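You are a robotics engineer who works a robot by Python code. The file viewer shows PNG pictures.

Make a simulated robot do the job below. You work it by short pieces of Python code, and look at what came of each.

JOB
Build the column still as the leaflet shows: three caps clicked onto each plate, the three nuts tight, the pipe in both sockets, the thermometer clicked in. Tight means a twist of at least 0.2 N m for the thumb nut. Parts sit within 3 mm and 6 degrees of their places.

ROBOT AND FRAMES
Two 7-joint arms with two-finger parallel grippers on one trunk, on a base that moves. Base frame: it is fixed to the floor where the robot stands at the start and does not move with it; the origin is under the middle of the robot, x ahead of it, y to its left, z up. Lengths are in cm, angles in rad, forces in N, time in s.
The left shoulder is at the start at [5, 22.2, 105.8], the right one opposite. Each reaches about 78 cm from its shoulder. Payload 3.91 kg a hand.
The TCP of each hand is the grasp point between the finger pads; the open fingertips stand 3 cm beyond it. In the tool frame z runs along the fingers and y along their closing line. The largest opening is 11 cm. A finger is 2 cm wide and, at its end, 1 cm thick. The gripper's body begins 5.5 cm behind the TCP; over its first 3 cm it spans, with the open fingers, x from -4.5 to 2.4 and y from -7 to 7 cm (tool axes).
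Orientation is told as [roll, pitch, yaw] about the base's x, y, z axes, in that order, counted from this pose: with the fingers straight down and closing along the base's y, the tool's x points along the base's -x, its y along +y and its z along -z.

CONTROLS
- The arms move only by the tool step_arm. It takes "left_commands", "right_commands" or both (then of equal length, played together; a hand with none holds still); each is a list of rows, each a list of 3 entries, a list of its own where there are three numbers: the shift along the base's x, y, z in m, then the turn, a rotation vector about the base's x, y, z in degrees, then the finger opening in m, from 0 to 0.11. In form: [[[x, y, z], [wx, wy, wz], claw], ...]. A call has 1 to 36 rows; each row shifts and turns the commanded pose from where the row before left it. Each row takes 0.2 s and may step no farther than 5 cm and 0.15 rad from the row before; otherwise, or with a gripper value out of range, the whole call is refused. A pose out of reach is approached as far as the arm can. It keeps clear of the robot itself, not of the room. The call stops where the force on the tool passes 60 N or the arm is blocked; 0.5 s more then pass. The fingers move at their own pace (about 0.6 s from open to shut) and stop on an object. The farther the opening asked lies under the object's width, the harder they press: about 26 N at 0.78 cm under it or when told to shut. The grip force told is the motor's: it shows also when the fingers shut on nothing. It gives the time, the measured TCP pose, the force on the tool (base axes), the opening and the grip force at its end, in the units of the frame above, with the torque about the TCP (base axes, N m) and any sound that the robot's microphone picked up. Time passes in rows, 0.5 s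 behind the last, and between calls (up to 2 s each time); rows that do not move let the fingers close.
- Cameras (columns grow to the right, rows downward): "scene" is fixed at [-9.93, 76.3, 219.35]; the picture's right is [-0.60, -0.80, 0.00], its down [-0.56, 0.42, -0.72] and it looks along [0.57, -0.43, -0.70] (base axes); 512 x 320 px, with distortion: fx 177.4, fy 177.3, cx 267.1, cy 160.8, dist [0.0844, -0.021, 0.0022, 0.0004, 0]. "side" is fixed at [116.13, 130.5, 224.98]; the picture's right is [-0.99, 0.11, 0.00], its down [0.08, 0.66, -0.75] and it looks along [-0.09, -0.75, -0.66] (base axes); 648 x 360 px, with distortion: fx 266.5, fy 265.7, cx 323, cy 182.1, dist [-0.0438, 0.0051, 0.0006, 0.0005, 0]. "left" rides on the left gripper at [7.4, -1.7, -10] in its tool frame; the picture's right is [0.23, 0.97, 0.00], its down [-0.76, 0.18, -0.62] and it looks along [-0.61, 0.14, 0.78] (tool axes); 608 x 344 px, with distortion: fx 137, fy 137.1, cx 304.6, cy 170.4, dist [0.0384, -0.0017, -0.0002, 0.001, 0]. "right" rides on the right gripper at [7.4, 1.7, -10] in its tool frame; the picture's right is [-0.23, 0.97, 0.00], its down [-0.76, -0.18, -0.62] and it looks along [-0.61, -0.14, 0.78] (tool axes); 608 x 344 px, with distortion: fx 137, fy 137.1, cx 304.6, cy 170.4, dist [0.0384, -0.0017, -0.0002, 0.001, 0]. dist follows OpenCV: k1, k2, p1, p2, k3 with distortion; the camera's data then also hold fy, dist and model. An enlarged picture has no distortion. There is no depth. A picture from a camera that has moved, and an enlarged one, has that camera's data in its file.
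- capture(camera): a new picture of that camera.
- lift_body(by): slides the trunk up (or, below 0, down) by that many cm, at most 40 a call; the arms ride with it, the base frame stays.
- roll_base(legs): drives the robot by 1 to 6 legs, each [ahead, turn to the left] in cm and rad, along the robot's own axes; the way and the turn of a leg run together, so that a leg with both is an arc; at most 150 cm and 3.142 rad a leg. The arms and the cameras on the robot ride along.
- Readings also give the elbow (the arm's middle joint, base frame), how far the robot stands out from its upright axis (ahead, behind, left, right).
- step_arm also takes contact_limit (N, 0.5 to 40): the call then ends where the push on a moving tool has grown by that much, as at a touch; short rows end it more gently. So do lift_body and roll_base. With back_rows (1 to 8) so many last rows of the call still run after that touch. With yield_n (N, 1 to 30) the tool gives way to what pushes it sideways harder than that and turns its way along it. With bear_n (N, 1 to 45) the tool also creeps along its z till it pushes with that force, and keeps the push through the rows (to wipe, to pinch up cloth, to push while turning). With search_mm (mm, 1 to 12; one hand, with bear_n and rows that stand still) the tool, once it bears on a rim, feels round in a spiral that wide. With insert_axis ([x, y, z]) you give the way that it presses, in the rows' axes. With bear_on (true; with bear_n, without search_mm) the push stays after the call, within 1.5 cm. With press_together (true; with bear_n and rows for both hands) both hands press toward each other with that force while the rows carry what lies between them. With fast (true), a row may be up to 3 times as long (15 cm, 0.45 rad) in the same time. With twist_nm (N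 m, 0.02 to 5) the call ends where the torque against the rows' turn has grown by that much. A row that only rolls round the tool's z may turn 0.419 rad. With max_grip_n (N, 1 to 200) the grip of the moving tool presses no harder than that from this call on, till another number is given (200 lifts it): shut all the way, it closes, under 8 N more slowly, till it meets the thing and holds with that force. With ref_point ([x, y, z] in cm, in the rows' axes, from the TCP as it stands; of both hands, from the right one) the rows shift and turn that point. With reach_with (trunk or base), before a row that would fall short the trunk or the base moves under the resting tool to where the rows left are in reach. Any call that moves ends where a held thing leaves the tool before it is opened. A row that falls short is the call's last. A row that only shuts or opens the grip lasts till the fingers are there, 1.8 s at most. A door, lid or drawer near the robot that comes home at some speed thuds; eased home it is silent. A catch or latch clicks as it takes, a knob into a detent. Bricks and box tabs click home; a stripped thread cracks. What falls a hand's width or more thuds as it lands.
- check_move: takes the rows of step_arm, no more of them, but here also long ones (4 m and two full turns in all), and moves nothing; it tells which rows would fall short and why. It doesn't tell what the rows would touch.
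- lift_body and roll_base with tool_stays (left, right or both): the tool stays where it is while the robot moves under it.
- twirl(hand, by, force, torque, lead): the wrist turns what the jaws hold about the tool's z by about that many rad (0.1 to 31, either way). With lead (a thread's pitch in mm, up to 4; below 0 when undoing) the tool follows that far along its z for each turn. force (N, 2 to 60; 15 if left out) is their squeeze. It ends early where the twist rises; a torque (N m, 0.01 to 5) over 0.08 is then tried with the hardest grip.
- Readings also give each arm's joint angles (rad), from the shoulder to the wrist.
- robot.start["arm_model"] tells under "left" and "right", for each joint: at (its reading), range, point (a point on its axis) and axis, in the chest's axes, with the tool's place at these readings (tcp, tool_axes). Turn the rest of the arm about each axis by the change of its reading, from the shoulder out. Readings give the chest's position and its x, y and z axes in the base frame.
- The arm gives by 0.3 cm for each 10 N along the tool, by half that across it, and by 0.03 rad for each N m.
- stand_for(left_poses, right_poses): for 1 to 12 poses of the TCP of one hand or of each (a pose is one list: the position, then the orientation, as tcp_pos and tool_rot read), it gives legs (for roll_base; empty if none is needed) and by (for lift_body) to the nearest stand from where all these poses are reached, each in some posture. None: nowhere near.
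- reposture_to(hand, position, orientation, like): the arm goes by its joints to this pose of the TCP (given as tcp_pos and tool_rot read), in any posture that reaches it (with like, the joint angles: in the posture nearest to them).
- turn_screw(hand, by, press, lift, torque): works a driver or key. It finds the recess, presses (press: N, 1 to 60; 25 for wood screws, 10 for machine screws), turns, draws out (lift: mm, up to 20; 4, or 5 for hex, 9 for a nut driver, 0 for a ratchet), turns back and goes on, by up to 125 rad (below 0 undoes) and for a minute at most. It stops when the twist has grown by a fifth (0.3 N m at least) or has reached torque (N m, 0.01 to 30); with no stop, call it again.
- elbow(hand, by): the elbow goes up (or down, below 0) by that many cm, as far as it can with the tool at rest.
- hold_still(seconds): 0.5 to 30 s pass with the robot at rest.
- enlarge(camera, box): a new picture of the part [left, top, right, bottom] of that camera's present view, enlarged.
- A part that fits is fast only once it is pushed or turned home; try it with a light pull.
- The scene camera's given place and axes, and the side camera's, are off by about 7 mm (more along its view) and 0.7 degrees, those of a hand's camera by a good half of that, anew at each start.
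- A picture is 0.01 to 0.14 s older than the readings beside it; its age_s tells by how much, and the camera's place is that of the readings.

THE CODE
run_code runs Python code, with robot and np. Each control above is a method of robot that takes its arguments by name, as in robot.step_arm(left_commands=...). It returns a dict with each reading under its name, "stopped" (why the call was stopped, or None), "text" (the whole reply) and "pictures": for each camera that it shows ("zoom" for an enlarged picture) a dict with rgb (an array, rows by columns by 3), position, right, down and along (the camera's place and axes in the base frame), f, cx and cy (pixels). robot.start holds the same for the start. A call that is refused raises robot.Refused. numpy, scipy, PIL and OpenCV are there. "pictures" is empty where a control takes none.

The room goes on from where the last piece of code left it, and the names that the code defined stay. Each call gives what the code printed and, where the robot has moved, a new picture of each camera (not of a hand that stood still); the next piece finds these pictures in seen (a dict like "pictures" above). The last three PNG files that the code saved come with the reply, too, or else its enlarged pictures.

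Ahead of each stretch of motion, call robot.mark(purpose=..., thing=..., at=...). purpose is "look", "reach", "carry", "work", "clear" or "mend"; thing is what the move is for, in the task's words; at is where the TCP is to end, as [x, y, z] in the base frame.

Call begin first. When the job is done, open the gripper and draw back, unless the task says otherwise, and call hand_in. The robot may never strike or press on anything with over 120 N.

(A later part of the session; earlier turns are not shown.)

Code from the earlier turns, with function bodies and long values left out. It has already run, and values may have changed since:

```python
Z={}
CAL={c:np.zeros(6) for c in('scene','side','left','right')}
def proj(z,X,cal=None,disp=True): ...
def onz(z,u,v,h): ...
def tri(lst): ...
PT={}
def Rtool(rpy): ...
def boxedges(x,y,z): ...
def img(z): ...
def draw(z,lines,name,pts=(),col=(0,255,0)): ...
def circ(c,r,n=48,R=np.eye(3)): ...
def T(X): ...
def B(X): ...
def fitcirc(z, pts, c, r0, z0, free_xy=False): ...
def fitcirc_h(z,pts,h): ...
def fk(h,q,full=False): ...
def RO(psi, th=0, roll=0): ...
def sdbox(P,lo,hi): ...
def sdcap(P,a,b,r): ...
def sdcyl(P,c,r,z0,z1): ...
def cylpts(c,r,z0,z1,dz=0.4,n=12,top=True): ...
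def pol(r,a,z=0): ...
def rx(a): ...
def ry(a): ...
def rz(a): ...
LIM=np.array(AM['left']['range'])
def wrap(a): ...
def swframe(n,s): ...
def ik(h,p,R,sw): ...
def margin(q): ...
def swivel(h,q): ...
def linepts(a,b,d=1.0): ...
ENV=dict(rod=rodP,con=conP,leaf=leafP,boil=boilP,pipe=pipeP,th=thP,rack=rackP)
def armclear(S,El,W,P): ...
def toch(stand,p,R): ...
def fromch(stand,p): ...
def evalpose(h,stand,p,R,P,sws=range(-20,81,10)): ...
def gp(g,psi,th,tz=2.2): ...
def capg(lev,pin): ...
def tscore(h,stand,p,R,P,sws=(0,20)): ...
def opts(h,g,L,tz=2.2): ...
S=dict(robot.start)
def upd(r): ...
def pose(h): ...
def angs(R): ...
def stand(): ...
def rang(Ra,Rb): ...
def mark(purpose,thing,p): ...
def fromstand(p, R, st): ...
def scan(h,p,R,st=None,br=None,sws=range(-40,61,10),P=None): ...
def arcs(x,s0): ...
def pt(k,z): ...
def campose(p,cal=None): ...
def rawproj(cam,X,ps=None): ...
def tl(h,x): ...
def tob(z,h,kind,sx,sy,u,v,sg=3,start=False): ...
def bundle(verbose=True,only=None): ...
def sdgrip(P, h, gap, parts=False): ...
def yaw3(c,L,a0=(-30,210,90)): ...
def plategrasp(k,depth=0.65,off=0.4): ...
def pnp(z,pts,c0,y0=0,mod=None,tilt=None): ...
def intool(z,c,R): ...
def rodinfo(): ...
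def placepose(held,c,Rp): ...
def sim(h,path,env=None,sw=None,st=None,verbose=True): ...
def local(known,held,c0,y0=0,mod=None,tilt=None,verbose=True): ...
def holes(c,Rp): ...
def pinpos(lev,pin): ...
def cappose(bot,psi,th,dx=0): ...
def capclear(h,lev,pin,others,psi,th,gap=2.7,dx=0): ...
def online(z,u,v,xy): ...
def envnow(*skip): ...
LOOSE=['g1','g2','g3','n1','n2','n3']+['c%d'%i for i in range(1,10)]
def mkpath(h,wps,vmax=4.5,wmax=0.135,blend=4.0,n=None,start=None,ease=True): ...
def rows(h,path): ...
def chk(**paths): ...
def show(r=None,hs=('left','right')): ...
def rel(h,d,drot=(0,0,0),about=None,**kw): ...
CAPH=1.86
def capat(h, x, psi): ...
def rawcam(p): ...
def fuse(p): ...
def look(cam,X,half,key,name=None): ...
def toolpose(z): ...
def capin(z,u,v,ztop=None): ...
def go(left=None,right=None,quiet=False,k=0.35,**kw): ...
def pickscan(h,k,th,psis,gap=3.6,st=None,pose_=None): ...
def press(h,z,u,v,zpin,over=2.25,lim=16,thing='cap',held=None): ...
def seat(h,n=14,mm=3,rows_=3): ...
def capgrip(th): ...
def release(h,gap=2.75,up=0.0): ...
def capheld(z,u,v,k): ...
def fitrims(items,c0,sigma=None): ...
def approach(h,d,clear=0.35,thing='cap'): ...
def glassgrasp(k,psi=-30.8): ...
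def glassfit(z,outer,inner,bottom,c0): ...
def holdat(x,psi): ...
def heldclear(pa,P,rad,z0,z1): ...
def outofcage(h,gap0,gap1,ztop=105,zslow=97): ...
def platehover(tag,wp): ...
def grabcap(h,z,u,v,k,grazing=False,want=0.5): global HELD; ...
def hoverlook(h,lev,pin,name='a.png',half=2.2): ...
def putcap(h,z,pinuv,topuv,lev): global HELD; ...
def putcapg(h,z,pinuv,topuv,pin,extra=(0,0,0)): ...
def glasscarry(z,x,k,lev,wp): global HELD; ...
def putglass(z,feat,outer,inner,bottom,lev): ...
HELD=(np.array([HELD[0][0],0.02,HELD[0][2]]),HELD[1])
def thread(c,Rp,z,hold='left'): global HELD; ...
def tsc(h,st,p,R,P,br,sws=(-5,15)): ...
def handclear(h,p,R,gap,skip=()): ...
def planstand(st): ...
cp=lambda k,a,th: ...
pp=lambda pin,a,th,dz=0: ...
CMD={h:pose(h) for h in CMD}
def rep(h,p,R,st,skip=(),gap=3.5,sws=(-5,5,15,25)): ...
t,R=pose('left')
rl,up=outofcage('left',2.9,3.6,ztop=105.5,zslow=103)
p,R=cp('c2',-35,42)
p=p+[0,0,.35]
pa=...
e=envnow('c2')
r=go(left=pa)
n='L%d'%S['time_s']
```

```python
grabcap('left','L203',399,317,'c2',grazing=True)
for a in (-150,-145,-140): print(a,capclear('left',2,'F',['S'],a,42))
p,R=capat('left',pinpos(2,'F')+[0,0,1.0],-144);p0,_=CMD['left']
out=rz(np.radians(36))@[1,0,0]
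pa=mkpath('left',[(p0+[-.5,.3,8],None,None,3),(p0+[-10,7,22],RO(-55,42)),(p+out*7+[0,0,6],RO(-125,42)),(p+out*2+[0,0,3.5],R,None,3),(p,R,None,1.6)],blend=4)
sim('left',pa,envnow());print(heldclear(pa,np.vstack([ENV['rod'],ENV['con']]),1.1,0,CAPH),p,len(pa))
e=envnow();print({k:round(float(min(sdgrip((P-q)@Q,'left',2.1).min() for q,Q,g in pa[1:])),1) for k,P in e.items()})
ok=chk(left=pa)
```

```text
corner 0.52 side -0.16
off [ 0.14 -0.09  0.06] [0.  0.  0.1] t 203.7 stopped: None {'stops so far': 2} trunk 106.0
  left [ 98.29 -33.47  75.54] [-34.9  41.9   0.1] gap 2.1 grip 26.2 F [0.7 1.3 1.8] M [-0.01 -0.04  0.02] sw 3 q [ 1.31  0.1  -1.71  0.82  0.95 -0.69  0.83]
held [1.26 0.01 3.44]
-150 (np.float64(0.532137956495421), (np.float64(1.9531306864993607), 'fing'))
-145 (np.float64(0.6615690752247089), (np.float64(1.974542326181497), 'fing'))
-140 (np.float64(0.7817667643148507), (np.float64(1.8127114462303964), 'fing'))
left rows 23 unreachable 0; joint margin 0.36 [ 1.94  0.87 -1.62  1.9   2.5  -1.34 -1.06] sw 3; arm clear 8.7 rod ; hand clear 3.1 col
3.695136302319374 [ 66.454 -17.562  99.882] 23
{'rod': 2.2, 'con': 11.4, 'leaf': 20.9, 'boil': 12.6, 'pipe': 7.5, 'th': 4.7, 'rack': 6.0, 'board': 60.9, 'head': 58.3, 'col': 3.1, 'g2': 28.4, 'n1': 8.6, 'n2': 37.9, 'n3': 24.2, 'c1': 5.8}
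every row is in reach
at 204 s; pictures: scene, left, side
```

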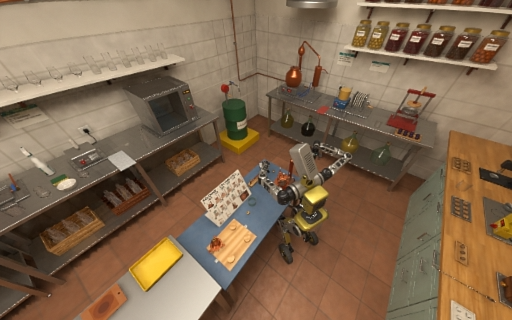

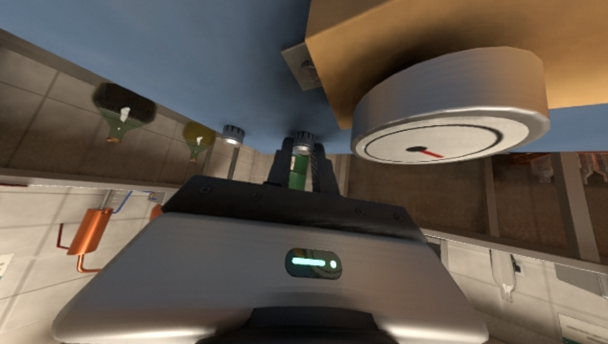

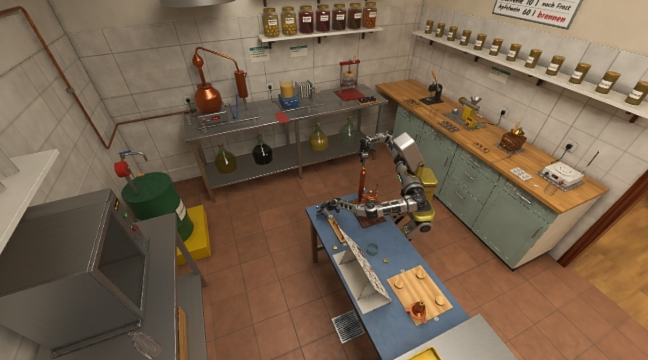

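```python
mark('carry','cap',p-[0,0,2.2]);r=go(left=pa);hoverlook('left',2,'F')
n='D%d'%S['time_s'];look('scene',pinpos(2,'F')+[0,0,1],4,'S%d'%S['time_s'],'b.png')
```

```text
off [-0.04 -0.09 -0.15] [-0.1  0.3 -0.2] t 208.6 stopped: None {'stops so far': 2} trunk 106.2
  left [ 66.41 -17.65  99.73] [-144.1   42.1    0. ] gap 2.1 grip 26.0 F [ 0.7  1.1 -0.5] M [-0.01  0.    0.03] sw -10 q [ 1.55  0.79 -1.27  1.98  2.25 -1.38 -0.92]
L208 {'S': [544.0, 234.0], 'F': [498.0, 138.0], 'N': [349.0, 185.0]} top [478. 324.]
at 209 s; pictures: scene, left, side, a.png, b.png
```

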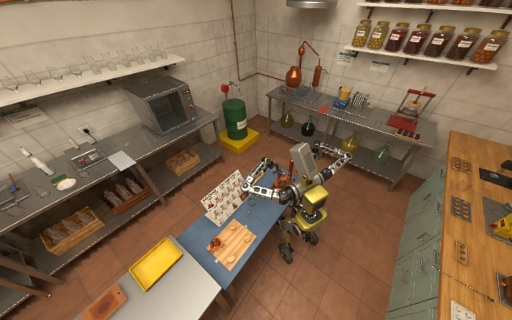

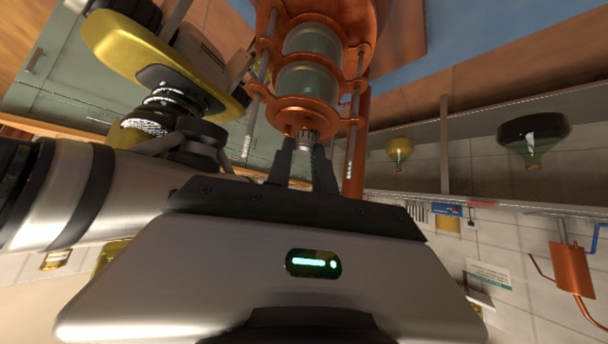

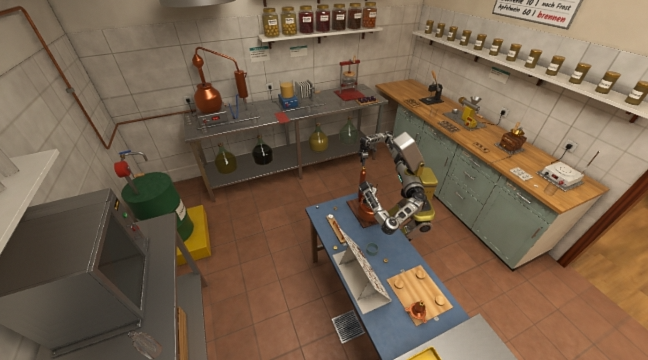

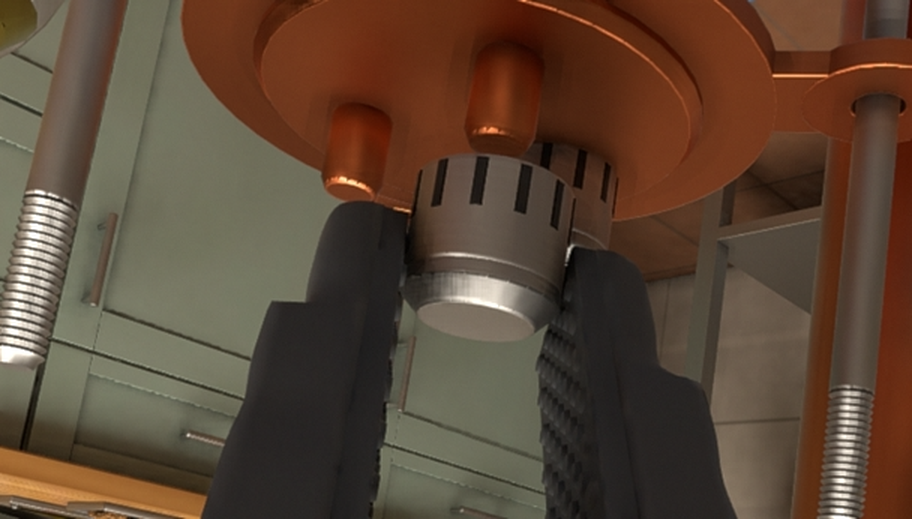

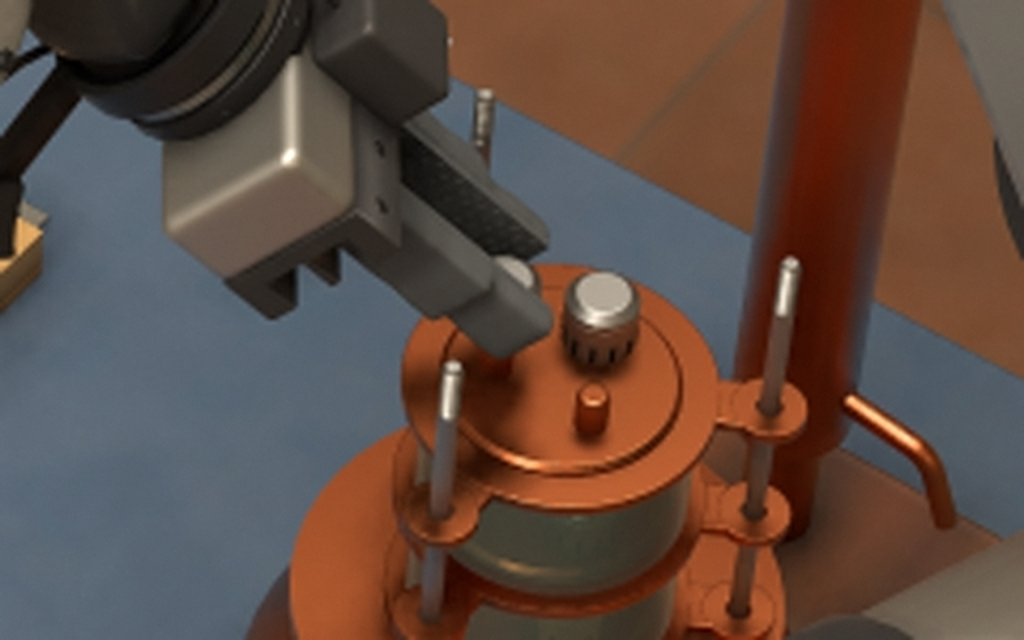

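```python
print(onz('L194',532,174,95.48).round(2),pinpos(2,'F').round(2),onz('L194',379,118,95.48).round(2),pinpos(2,'N').round(2))
r=putcapg('left','L208',(499,143),(476,320),pinpos(2,'F'));print(r.get('heard'))
t,R=pose('left');print('cap bottom',(t+R@HELD[0]).round(2),'pin top',pinpos(2,'F').round(2))
look('left',pinpos(2,'F'),3.5,'L%d'%S['time_s'],'a.png')
```

```text
[ 65.45 -18.36  95.48] [ 65.37 -18.37  95.48] [ 62.17 -18.27  95.48] [ 62.06 -18.32  95.48]
pin [ 65.39 -18.38  95.55] cap [ 65.48 -18.38  96.28]
shift [-0.1  -0.01 -0.37]
off [ 0.09 -0.15 -0.02] [-0.1  0.1 -0.1] t 209.3 stopped: None {'stops so far': 2} trunk 106.2
  left [ 66.44 -17.75  99.44] [-144.1   42.1    0.1] gap 2.1 grip 26.0 F [0.2 0.7 0. ] M [-0.01  0.01 -0.02] sw -10 q [ 1.54  0.79 -1.28  1.99  2.25 -1.38 -0.92]
off [ 0.1  -0.04 -1.63] [-0.4  0.1  0. ] t 211.9 stopped: stopped in row 3 (left hand): it sank and bears again, or is held from two sides; the commanded pose is now the measured one {'left_mean force': [0.04, 0.51, 2.96], 'right_mean force': [0.13, -0.02, 0.15], 'the left tool went since the first touch': [0.05, 0.04, 0.03], 'heard': 'snap', 'stops so far': 2, 'stopped in row 3 (left hand)': 'it sank and bears again, or is held from two sides; the commanded pose is now the measured one'} trunk 106.2
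  left [ 66.48 -17.69  97.82] [-144.3   42.2    0.4] gap 2.1 grip 25.8 F [ 1.6 -0.3  0.5] M [ 0.03 -0.01  0.04] sw -10 q [ 1.5   0.8  -1.28  2.    2.22 -1.36 -0.94]
snap
cap bottom [ 65.38 -18.52  94.43] pin top [ 65.37 -18.37  95.48]
at 212 s; pictures: scene, left, side, a.png
```

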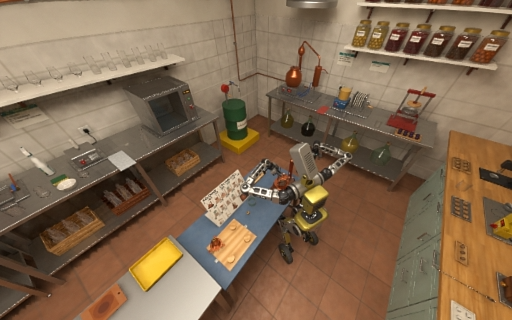

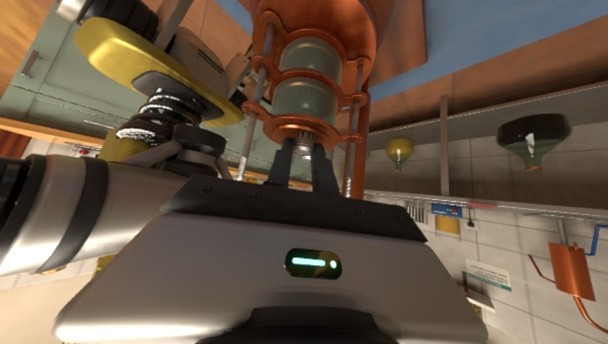

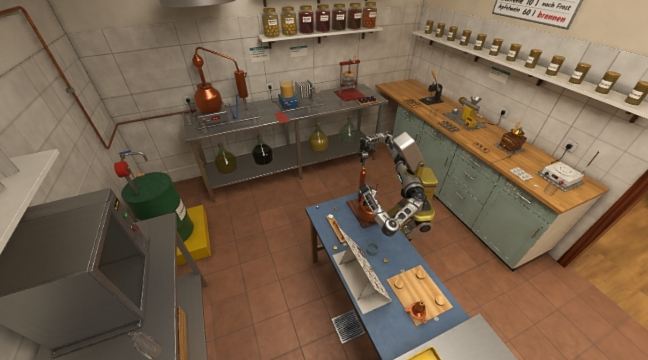

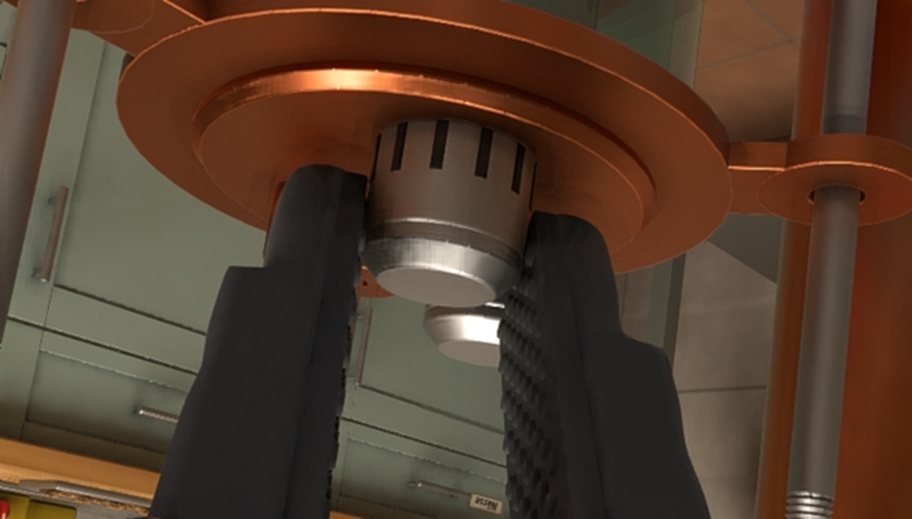

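```python
rl=release('left',2.8);p0,R=CMD['left'];out=rz(np.radians(32))@[1,0,0]
pg,Rg=glassgrasp('g2')
wl=[(p0+out*1.2+[0,0,2.2],R,2.8,1.6),(p0+out*6+[0,0,5],R,2.8,3),(np.array([78,-5,101.]),RO(-100,22),7),(pg+[0,-1,12],Rg,10.4),(pg+[0,0,4],Rg,10.4,3),(pg,Rg,10.4,1.8)]
pr,Rr=cp('c1',-172,-45);pr=pr+[0,0,.4]
wr=[(np.array([70,-54,95.]),RO(-95,-12),3.8),(pr+[-7,-2,11],Rr,3.8),(pr+[-1.5,-.2,3.5],Rr,3.8,3),(pr,Rr,3.8,1.6)]
pL=mkpath('left',wl,start=rl[-1]);pR=mkpath('right',wr);print(len(pL),len(pR))
N=max(len(pL),len(pR));pL=mkpath('left',wl,start=rl[-1],n=N);pR=mkpath('right',wr,n=N)
e=envnow('g2','c1')
a=sim('left',pL,e);b=sim('right',pR,e)
print({k:round(float(min(sdgrip((P-q)@Q,'left',g).min() for q,Q,g in pL[1:])),1) for k,P in e.items()})
print({k:round(float(min(sdgrip((P-q)@Q,'right',g).min() for q,Q,g in pR[1:])),1) for k,P in e.items()})
print([ (x[1].round(1).tolist(),round(x[2][0])) for x in b[::4]])
ok=chk(left=pL,right=pR)
```

```text
26 29
left rows 29 unreachable 0; joint margin 0.27 [ 0.8   1.39 -0.68  2.17  1.54 -1.73  0.5 ] sw -10; arm clear 12.8 leaf ; hand clear 1.5 col
right rows 29 unreachable 0; joint margin 0.20 [ 1.76  1.41 -1.46  2.11 -1.37  1.81 -2.36] sw -7; arm clear 6.6 con ; hand clear 5.6 n1
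{'rod': 1.9, 'con': 11.6, 'leaf': 2.7, 'boil': 11.9, 'pipe': 14.7, 'th': 29.1, 'rack': 15.5, 'board': 35.7, 'head': 37.5, 'col': 2.4, 'n1': 31.2, 'n2': 7.1, 'n3': 20.6}
{'rod': 19.3, 'con': 9.8, 'leaf': 39.7, 'boil': 18.4, 'pipe': 16.8, 'th': 9.6, 'rack': 9.0, 'board': 89.7, 'head': 91.5, 'col': 20.1, 'n1': 5.6, 'n2': 58.7, 'n3': 35.8}
[([1.8, 1.5, -1.5, 2.2, -1.4, 1.8, -2.5], 20), ([1.7, 1.2, -1.4, 1.9, -1.4, 1.8, -2.0], 18), ([1.6, 1.0, -1.4, 1.6, -1.4, 1.8, -1.5], 19), ([1.6, 0.9, -1.4, 1.5, -1.4, 1.6, -1.1], 18), ([1.5, 0.8, -1.4, 1.5, -1.5, 1.2, -0.5], 15), ([1.4, 0.7, -1.4, 1.5, -1.9, 0.9, 0.2], 10), ([1.3, 0.4, -1.5, 1.2, -2.1, 0.7, 0.4], 8), ([1.2, 0.3, -1.5, 0.9, -2.0, 0.6, 0.2], 7)]
every row is in reach
at 212 s; pictures: scene, side
```

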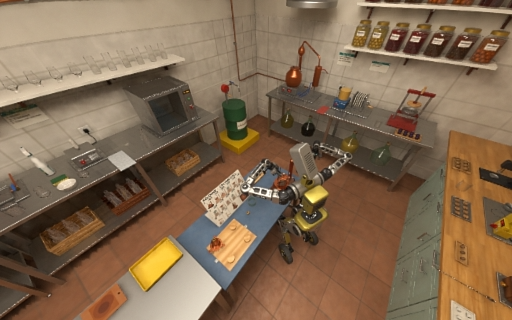

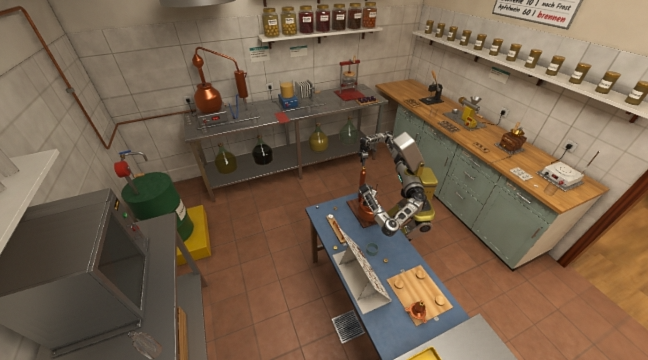

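```python
mark('clear','cap',rl[-1][0]);go(left=rl,quiet=True)
mark('reach','cap',pr);r=go(left=pL,right=pR)
n='R%d'%S['time_s'];look('right',pt('c1',73),2.6,n,'a.png');print(n,proj(n,pt('c1',73.69)))
m='L%d'%S['time_s'];look('left',pt('g2',74.5),5.8,m);Z[m]['up']=2;img(m).save('b.png');print(m)
print(CAL.keys(),CAL.get('right'))
```

```text
off [0.01 0.04 0.02] [-0.2  0.1  0.2] off [-0.14  0.17  0.02] [0.  0.1 0.1] t 219.0 stopped: None {'stops so far': 2} trunk 106.3
  left [77.77  9.31 76.92] [-30.6  -0.   -0.3] gap 10.42 grip 0.0 F [-0.4  0.3  0.4] M [ 0.02  0.03 -0.02] sw 9 q [ 1.27  1.44 -1.63  2.09  1.35 -1.28  0.52]
  right [ 95.14 -42.11  75.5 ] [-171.9  -44.9   -0.1] gap 3.94 grip 0.0 F [-0.   0.3  0.3] M [ 0.05 -0.05  0.  ] sw 7 q [ 1.32  0.25 -1.75  0.87 -1.82  0.46  0.29]
R219 [425.309 227.189]
L219
dict_keys(['scene', 'side', 'left', 'right']) [0.059 0.005 0.664 0.005 0.002 0.001]
at 219 s; pictures: scene, right, left, side, a.png, b.png
```

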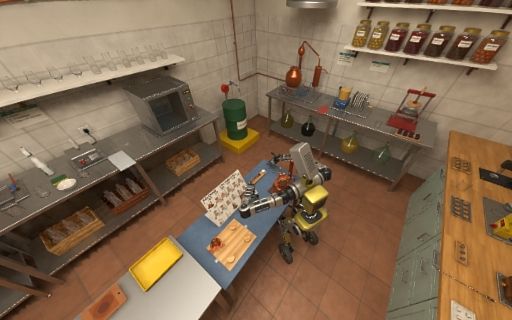

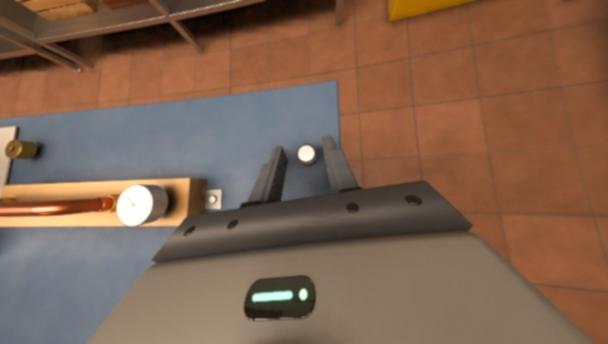

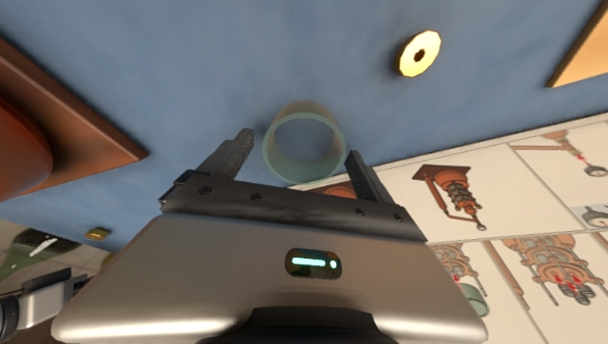

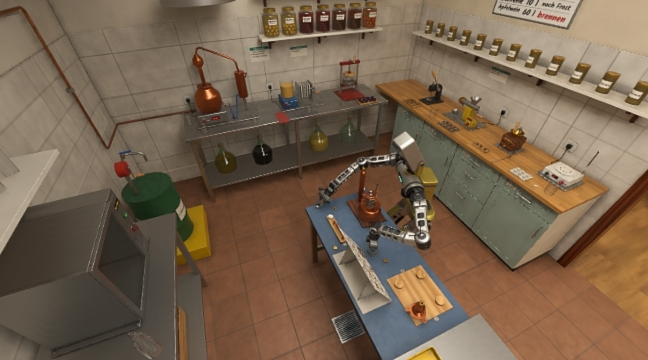

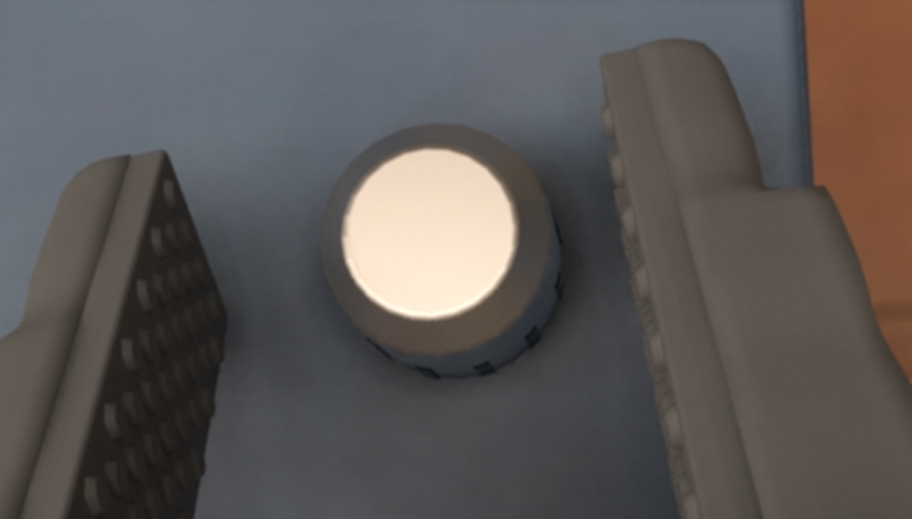

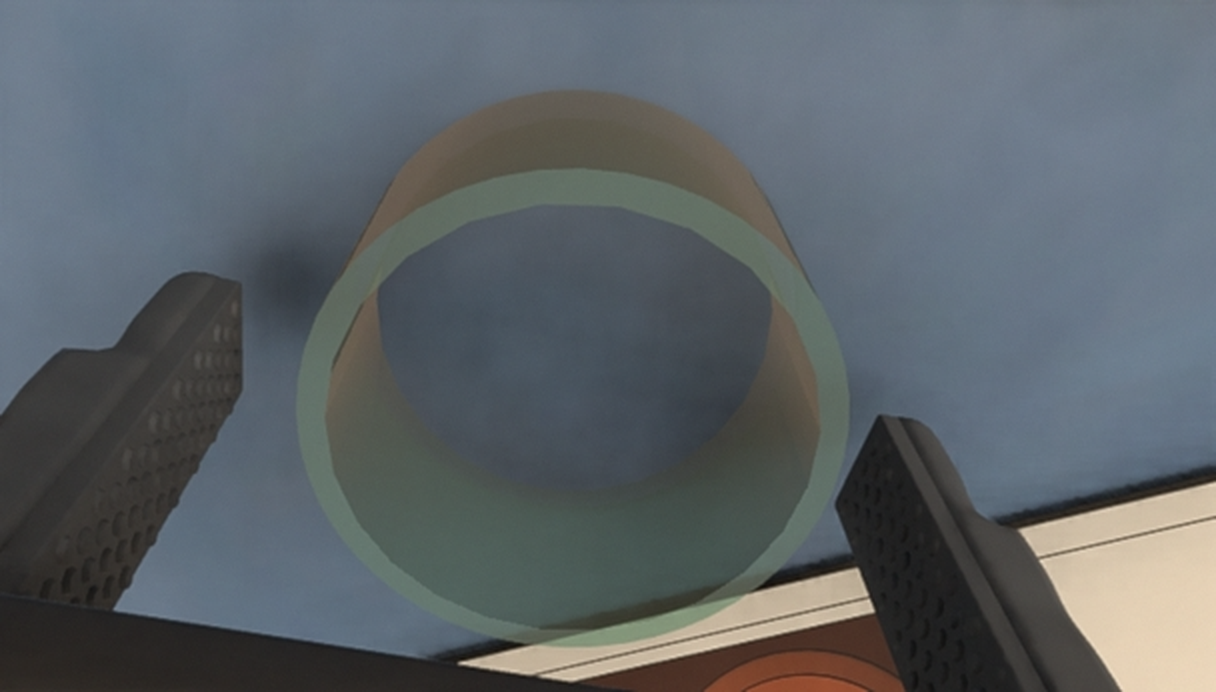

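```python
grabcap('right','R219',429.5,233,'c1')
print(LIM)
st0=stand()
p,R=capat('right',pinpos(2,'N')+[0,0,1.5],150);print(p,angs(R))
for dz in (0,8,14):
    st=st0[:3]+(st0[3]+dz,)
    for hz in (0,8,14):
        print('trunk+',dz,'hover+',hz,end=' ');scan('right',p+[0,0,hz],R,st,sws=(-10,5,20,35,50))
```

```text
corner 0.77 side 0.23
off [-0.01  0.02  0.06] [ 0.  -0.1  0. ] t 219.6 stopped: None {'stops so far': 2} trunk 106.3
  right [ 95.26 -42.43  75.27] [-172.   -45.    -0.1] gap 2.1 grip 25.7 F [-0.2  0.1  2.7] M [-0.01  0.01  0.03] sw 7 q [ 1.31  0.25 -1.74  0.85 -1.81  0.45  0.27]
held [-1.21  0.01  3.5 ]
[[-1.152  2.967]
 [-0.401  2.566]
 [-2.566  2.566]
 [ 0.035  2.513]
 [-2.862  2.862]
 [-2.007  2.007]
 [-3.002  3.002]]
[ 60.67  -17.505 100.308] [150.    -44.859  -0.074]
trunk+ 0 hover+ 0 d=31 -10:-0.44(j6)/-4 5:-0.21(j6)/-0 20:0.02(j6)/6 35:0.25(j6)/12 50:0.27(j2)/15
trunk+ 0 hover+ 8 d=33 -10:-0.53(j6)/-2 5:-0.30(j6)/4 20:-0.08(j6)/10 35:0.15(j6)/16 50:0.37(j6)/20
trunk+ 0 hover+ 14 d=37 -10:-0.58(j6)/1 5:-0.37(j6)/6 20:-0.15(j6)/12 35:0.07(j6)/18 50:0.28(j6)/22
trunk+ 8 hover+ 0 d=30 -10:-0.33(j6)/-2 5:-0.12(j6)/3 20:0.10(j6)/9 35:0.15(j2)/15 50:0.10(j2)/15
trunk+ 8 hover+ 8 d=31 -10:-0.44(j6)/1 5:-0.21(j6)/7 20:0.02(j6)/13 35:0.25(j6)/19 50:0.27(j2)/22
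trunk+ 8 hover+ 14 d=33 -10:-0.50(j6)/4 5:-0.28(j6)/10 20:-0.05(j6)/16 35:0.18(j6)/21 50:0.37(j2)/24
trunk+ 14 hover+ 0 d=30 -10:-0.23(j6)/0 5:-0.05(j6)/5 20:0.12(j2)/11 35:0.04(j2)/15 50:-0.04(j2)/15
trunk+ 14 hover+ 8 d=30 -10:-0.36(j6)/3 5:-0.15(j6)/10 20:0.08(j6)/16 35:0.18(j2)/21 50:0.14(j2)/22
trunk+ 14 hover+ 14 d=31 -10:-0.44(j6)/6 5:-0.21(j6)/13 20:0.02(j6)/19 35:0.25(j6)/24 50:0.27(j2)/27
at 220 s; pictures: scene, right, side
```

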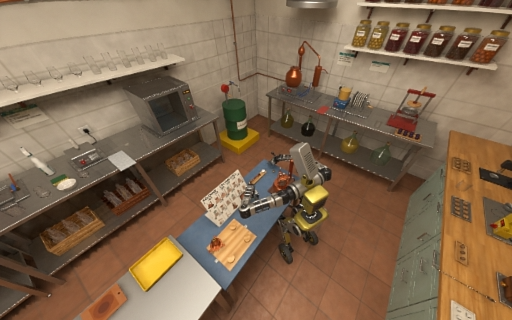

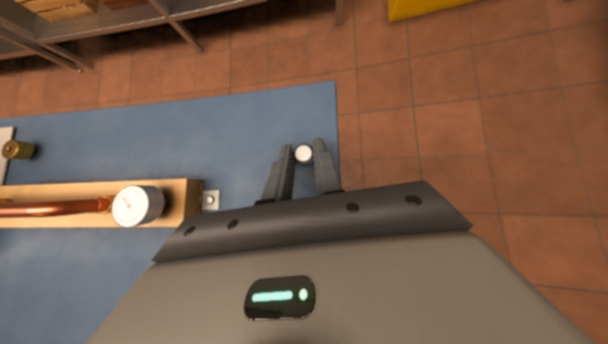

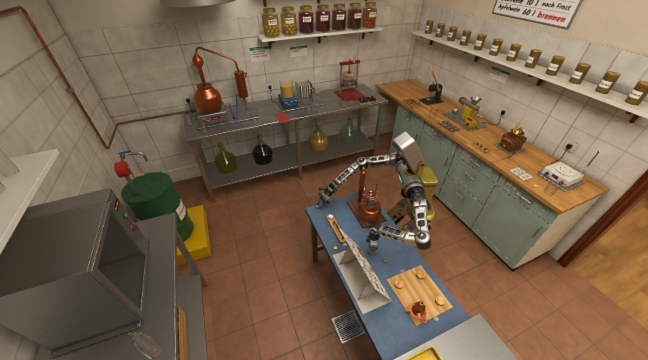

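```python
out=rz(np.radians(150))@[1,0,0]
p,R=capat('right',pinpos(2,'N')+[0,0,1.6]+out*2.1,150);p0,R_=CMD['right']
pa=mkpath('right',[(p0+[-1,0,8],None,None,3),(np.array([84,-42,102.]),RO(186,-45)),(np.array([74,-35,116.]),RO(178,-45)),(np.array([64.5,-23,113.5]),RO(160,-45)),(p+[0,0,6],R,None,3.5),(p,R,None,1.8)],blend=6)
e=envnow();b=sim('right',pa,e);print(heldclear(pa,np.vstack([ENV['rod'],ENV['con']]),1.1,0,CAPH),p,len(pa))
print({k:round(float(min(sdgrip((P-q)@Q,'right',2.1).min() for q,Q,g in pa[1:])),1) for k,P in e.items()})
print([(round(x[4]),round(x[0],2),round(x[2][0]),round(x[3][0])) for x in b])
ok=chk(right=pa)
```

```text
right rows 24 unreachable 0; joint margin 0.13 [ 2.14  0.27 -1.24  2.07 -1.64  1.87  1.72] sw 17; arm clear 7.1 con ; hand clear 3.7 rod
3.8285423430259313 [ 58.851 -16.455 100.408] 24
{'rod': 2.7, 'con': 6.9, 'leaf': 37.1, 'boil': 13.2, 'pipe': 17.6, 'th': 10.9, 'rack': 10.7, 'board': 67.8, 'head': 66.8, 'col': 3.7, 'g2': 33.9, 'n1': 7.8, 'n2': 43.2, 'n3': 36.8}
[(7, np.float64(0.67), 7, 6), (7, np.float64(0.71), 8, 8), (7, np.float64(0.76), 8, 11), (7, np.float64(0.82), 8, 12), (7, np.float64(0.85), 8, 10), (7, np.float64(0.86), 8, 9), (7, np.float64(0.87), 8, 8), (7, np.float64(0.85), 8, 7), (7, np.float64(0.77), 8, 8), (7, np.float64(0.7), 9, 7), (7, np.float64(0.65), 11, 7), (7, np.float64(0.62), 14, 7), (7, np.float64(0.55), 15, 8), (7, np.float64(0.36), 15, 8), (7, np.float64(0.16), 14, 8), (17, np.float64(0.13), 15, 8), (27, np.float64(0.16), 16, 10), (37, np.float64(0.24), 18, 8), (37, np.float64(0.19), 17, 6), (37, np.float64(0.17), 15, 5), (37, np.float64(0.2), 14, 4), (37, np.float64(0.22), 14, 4), (37, np.float64(0.23), 13, 4), (37, np.float64(0.22), 13, 4)]
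right hand would fall short: row 16, 17, 18, 19, 20 (row 16: the arm would meet the robot's body; short by 1.7 cm and 0.035 rad; no clear posture reaches the last pose from here; it does with the base -10.0 cm ahead and 0.0 to the left; it does with the tool turned by [-0.087, 0.209, -0.122] rad about the base axes; with reach_with the robot looks for a place from which the rows are in reach)
at 220 s; pictures: scene, side
```

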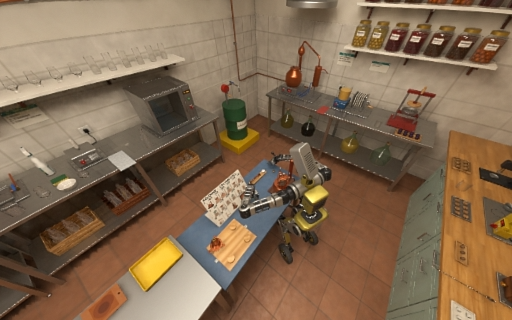

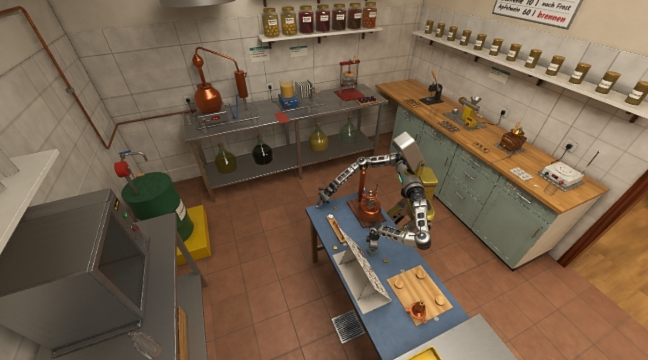

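```python
for oo,hz in ((0,-1.15),(0,0.4),(0,1.6),(1,1.6),(2.1,1.6),(2.1,.6)):
    p,R=capat('right',pinpos(2,'N')+[0,0,hz]+out*oo,150)
    pa=mkpath('right',[(p0+[-1,0,8],None,None,3),(np.array([84,-42,102.]),RO(186,-35)),(np.array([74,-33,114.]),RO(178,-20)),(np.array([65,-22,111]),RO(160,-20)),(p+[1,-.5,6],RO(150,-33),None,3.5),(p,R,None,1.8)],blend=6)
    print(oo,hz,len(pa),end=' ');chk(right=pa)
```

```text
0 -1.15 23 right hand would fall short: row 23 (row 23: the arm would meet the robot's body; short by 0.4 cm and 0.017 rad; the last pose is in reach with the trunk moved by -5.0 cm; with reach_with the robot looks for a place from which the rows are in reach)
0 0.4 23 every row is in reach
0 1.6 23 every row is in reach
1 1.6 23 right hand would fall short: row 19 (row 19: the arm would meet the robot's body; short by 2.1 cm and 0.087 rad; no clear posture reaches the last pose from here; it does with the base -10.0 cm ahead and 0.0 to the left; it does with the tool turned by [-0.175, 0.052, -0.192] rad about the base axes; with reach_with the robot looks for a place from which the rows are in reach)
2.1 1.6 23 right hand would fall short: row 18 (row 18: the arm would meet the robot's body; short by 2.9 cm and 0.105 rad; no clear posture reaches the last pose from here; it does with the base -10.0 cm ahead and 0.0 to the left; it does with the tool turned by [-0.087, 0.209, -0.122] rad about the base axes; with reach_with the robot looks for a place from which the rows are in reach)
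2.1 0.6 23 right hand would fall short: row 18, 19 (row 18: the arm would meet the robot's body; short by 0.8 cm and 0.035 rad; no clear posture reaches the last pose from here; it does with the base -10.0 cm ahead and 0.0 to the left; it does with the tool turned by [-0.087, 0.209, -0.122] rad about the base axes; with reach_with the robot looks for a place from which the rows are in reach)
at 220 s; pictures: scene, side
```

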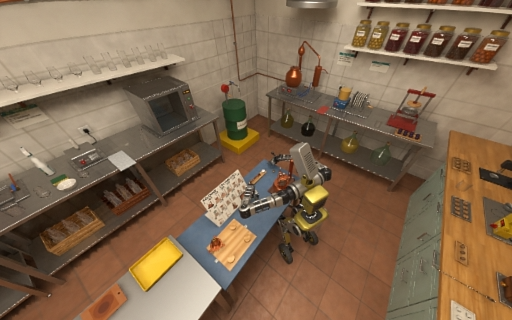

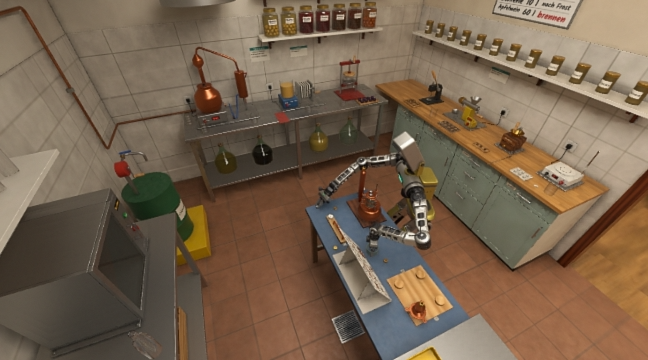

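```python
hd=rz(np.radians(stand()[2]))@[1,0,0]
def trial(sh,oo=2.1,hz=1.6):
    p,R=capat('right',pinpos(2,'N')+[0,0,hz]+out*oo,150);ps,_=capat('right',pinpos(2,'N')+[0,0,-1.5],150);pm,_=capat('right',pinpos(2,'N')+[0,0,.4],150)
    pa=mkpath('right',[(p0+[-1,0,8],None,None,3),(np.array([84,-42,102.])+sh,RO(186,-35)),(np.array([74,-33,114.])+sh,RO(178,-20)),(np.array([65,-22,111])+sh,RO(160,-20)),(p+[2,-1,6]+sh,RO(150,-33),None,3.5),(p+sh,R,None,1.8)],blend=6)
    pa+= [(pm+sh,R,0),(ps+sh,R,0),(ps+sh-hd*1.0,R,0)]
    t=robot.check_move(right_commands=rows('right',pa))['text'];print(sh.round(1),len(pa),t[:150])
for dz in (2,3,4,6): trial(np.array([0,0,dz*1.]))
for dx in (2,3,4,6): trial(hd*dx)
```

```text
[0. 0. 2.] 26 right hand would fall short: row 17, 18, 19 (row 17: the arm would meet the robot's body; short by 0.9 cm and 0.017 rad; the last pose is in reach wit
[0. 0. 3.] 27 right hand would fall short: row 18, 19, 20, 21, 22, 23 (row 18: the arm would meet the robot's body; short by 2.2 cm and 0.07 rad; no clear posture r
[0. 0. 4.] 27 right hand would fall short: row 18, 19, 20, 21, 22, 23 (row 18: the arm would meet the robot's body; short by 2.8 cm and 0.105 rad; no clear posture 
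[0. 0. 6.] 27 right hand would fall short: row 18, 19, 20, 21, 22, 23, 24 (row 18: the arm would meet the robot's body; short by 3.3 cm and 0.105 rad; no clear post
[ 1.9 -0.7  0. ] 26 every row is in reach
[ 2.8 -1.1  0. ] 26 every row is in reach
[ 3.7 -1.4  0. ] 26 every row is in reach
[ 5.6 -2.2  0. ] 25 every row is in reach
at 220 s; pictures: scene, side
```

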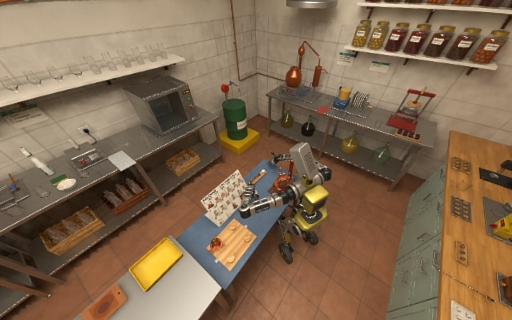

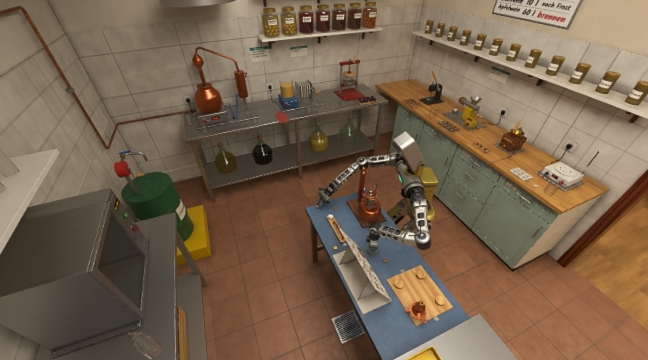

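```python
x=glassfit('L219',[(298,405),(573,169),(850,405),(575,647)],[(326,415),(575,204),(820,425),(575,630)],[(573,90)],pt('g2',71.85))
HR=HELD
t,R=toolpose('L219');e=(x-t)@R;pl0,Rc=CMD['left'];d=R[:,1]*e[1];print('held',e.round(2))
mark('reach','glass ring',pl0+d)
r=go(left=[(pl0+d,Rc,9.0),(pl0+d,Rc,0.0)],max_grip_n=14);e[1]=0.015;HL=(e,R.T);LOOSE.remove('g2');show(None,['right'])
pl0,_=CMD['left'];p0,_=CMD['right']
wl=[(pl0+[-.5,0,6],None,None,2),(pl0+[-1,-1,22],None)]
wr=[(p0+[-1,0,8],None,None,3),(np.array([86,-42,101.]),RO(186,-35)),(np.array([80,-37.5,112.]),RO(180,-22))]
N=len(mkpath('right',wr,blend=6));pL=mkpath('left',wl,n=N);pR=mkpath('right',wr,blend=6,n=N)
e_=envnow();sim('left',pL,e_);sim('right',pR,e_)
if chk(left=pL,right=pR):
    mark('carry','cap',pR[-1][0]);r=go(left=pL,right=pR)
```

```text
fit [77.47   9.58  71.816] res 1.1
held [0.36 0.11 5.11]
off [-0.08  0.06  0.1 ] [-0.1 -0.1  0.1] t 221.1 stopped: None {'stops so far': 2} trunk 106.3
  left [77.74  9.43 77.01] [-30.6   0.1  -0.2] gap 7.92 grip 11.2 F [0.3 0.2 0. ] M [ 0.05  0.03 -0.02] sw 9 q [ 1.27  1.44 -1.63  2.1   1.35 -1.28  0.52]
  right [ 95.26 -42.43  75.27] [-172.   -45.    -0.1] gap 2.1 grip 25.9 F [-1.1 -0.4  2.4] M [-0.02  0.01  0.03] sw 7 q [ 1.31  0.25 -1.74  0.85 -1.81  0.45  0.27]
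left rows 13 unreachable 0; joint margin 0.24 [ 2.11  1.46 -2.32  2.17  1.5  -1.36  0.52] sw 9; arm clear 13.0 leaf ; hand clear 5.2 leaf
right rows 13 unreachable 0; joint margin 0.43 [ 2.07  0.41 -1.54  1.36 -1.38  1.58  0.62] sw 7; arm clear 7.0 con ; hand clear 6.1 n1
every row is in reach
off [ 0.04 -0.   -0.11] [-0.2  0.   0.1] off [ 0.18  0.05 -0.1 ] [-0.   0.2  0.2] t 224.2 stopped: None {'stops so far': 2} trunk 106.8
  left [76.84  8.39 98.83] [-30.6   0.1  -0.3] gap 7.91 grip 12.1 F [ 0.4 -0.  -1.6] M [-0.04 -0.04  0.03] sw -12 q [ 1.67  1.41 -1.26  2.13  1.81 -1.9   0.59]
  right [ 80.18 -37.45 111.9 ] [-179.8  -21.8    0. ] gap 2.1 grip 26.5 F [ 0.6  0.2 -0.4] M [ 0.03  0.02 -0.01] sw 10 q [ 2.11  0.41 -1.61  1.36 -1.34  1.52  0.61]
at 224 s; pictures: scene, right, left, side
```

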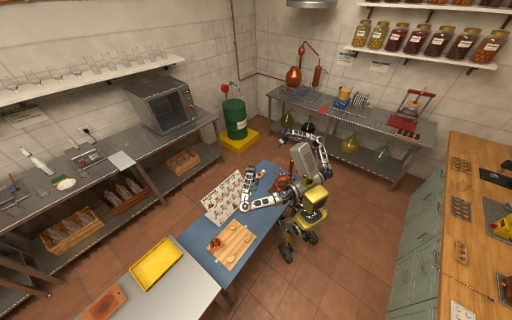

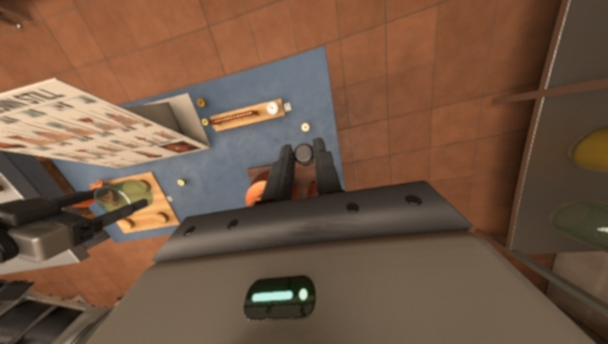

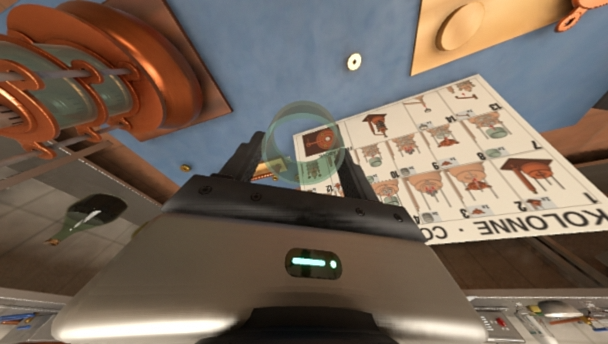

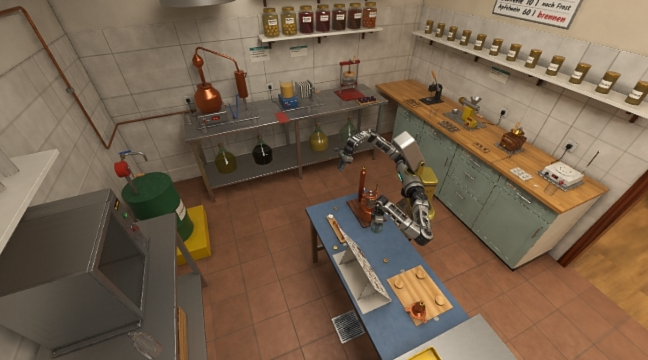

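```python
HELD=HR
p,R=capat('right',pinpos(2,'N')+[0,0,1.6]+out*2.1,150)
mark('carry','cap',p-out*2.1-[0,0,2.7])
r=upd(robot.roll_base(legs=[[-3.0,0]]));CMD={h:pose(h) for h in CMD};show(r);print(stand())
pa=mkpath('right',[(np.array([65,-22.5,111]),RO(160,-20)),(p+[2,-1,6],RO(150,-35),None,3.5),(p,R,None,1.8)],blend=6)
e=envnow();b=sim('right',pa,e);print(heldclear(pa,np.vstack([ENV['rod'],ENV['con']]),1.1,0,CAPH),p,len(pa))
print({k:round(float(min(sdgrip((P-q)@Q,'right',2.1).min() for q,Q,g in pa[1:])),1) for k,P in e.items()})
print([(round(x[4]),round(float(x[0]),2),round(x[2][0]),round(x[3][0])) for x in b])
ok=chk(right=pa+[(capat('right',pinpos(2,'N')+[0,0,-1.5],150)[0],R,0)])
```

```text
t 225.2 stopped: None {'stops so far': 2} trunk 106.7
  left [73.99  9.52 98.86] [-30.6   0.1  -0.3] gap 7.91 grip 12.0 F [-0.2  0.6 -1.3] M [-0.02  0.02  0.  ] sw -12 q [ 1.67  1.41 -1.26  2.12  1.81 -1.9   0.59]
  right [ 77.37 -36.37 111.81] [-179.8  -21.8    0. ] gap 2.1 grip 25.7 F [-0.5  0.   0. ] M [-0.02 -0.01  0.01] sw 10 q [ 2.11  0.41 -1.61  1.36 -1.34  1.52  0.61]
(np.float64(31.389261968320774), np.float64(-10.6386245861075), np.float64(-20.99805998334075), np.float64(106.70999999999998))
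right rows 13 unreachable 0; joint margin 0.12 [ 2.08 -0.01 -1.38  2.04 -1.56  1.89  2.17] sw 20; arm clear 11.6 con ; hand clear 3.7 rod
3.797553919792343 [ 58.851 -16.455 100.408] 13
{'rod': 2.7, 'con': 5.8, 'leaf': 37.1, 'boil': 13.2, 'pipe': 36.2, 'th': 35.8, 'rack': 37.5, 'board': 67.8, 'head': 66.8, 'col': 3.7, 'n1': 35.8, 'n2': 43.2, 'n3': 46.3}
[(10, 0.47, 15, 9), (10, 0.43, 15, 8), (10, 0.37, 14, 7), (10, 0.3, 14, 7), (10, 0.23, 14, 8), (10, 0.17, 13, 8), (15, 0.16, 13, 7), (20, 0.15, 13, 5), (20, 0.12, 12, 4), (30, 0.25, 14, 4), (30, 0.22, 13, 4), (30, 0.21, 12, 4), (30, 0.2, 12, 4)]
every row is in reach
at 225 s; pictures: scene, right, left, side
```

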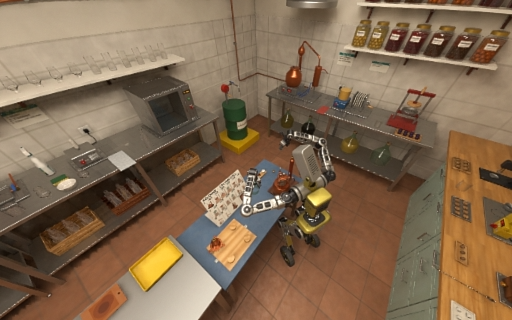

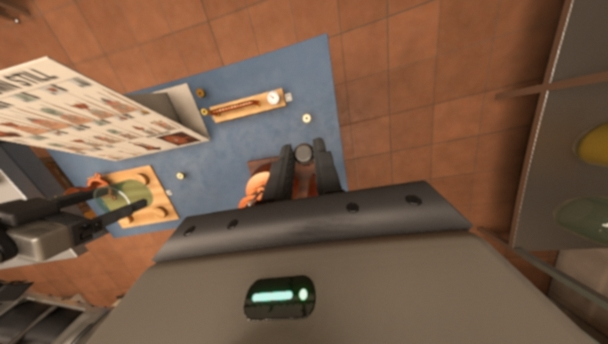

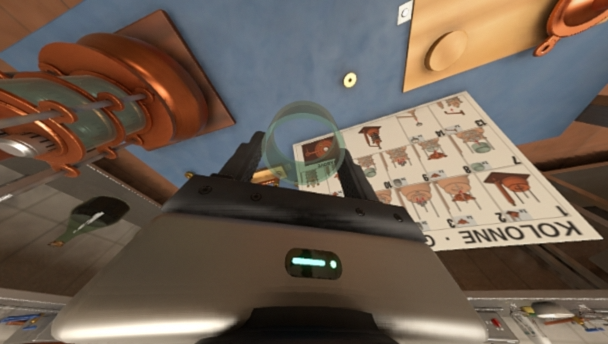

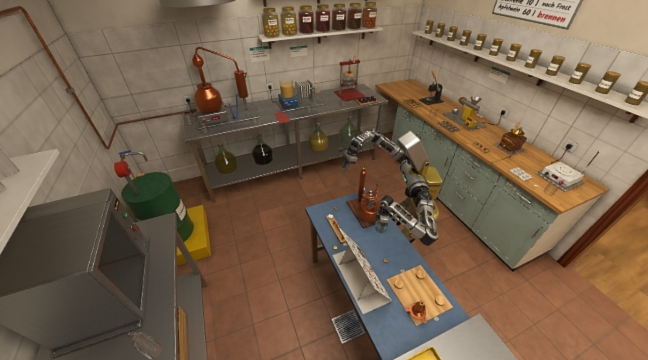

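```python
r=go(right=pa);hoverlook('right',2,'N')
look('left',pinpos(2,'N')+[0,0,1],4,'L%d'%S['time_s'],'b.png')
```

```text
off [ 0.01 -0.13  0.18] [-0.2 -0.2  0.1] t 228.3 stopped: None {'stops so far': 2} trunk 105.9
  right [ 58.86 -16.58 100.59] [150.1 -45.1  -0. ] gap 2.1 grip 26.4 F [ 0.9 -0.6 -0.7] M [0.03 0.   0.  ] sw 52 q [ 2.49 -0.13 -1.67  2.15 -1.45  1.48  2.37]
R228 {'S': [547.0, 85.0], 'F': [334.0, 131.0], 'N': [466.0, 290.0]} top [456. 364.]
at 228 s; pictures: scene, right, side, a.png, b.png
```

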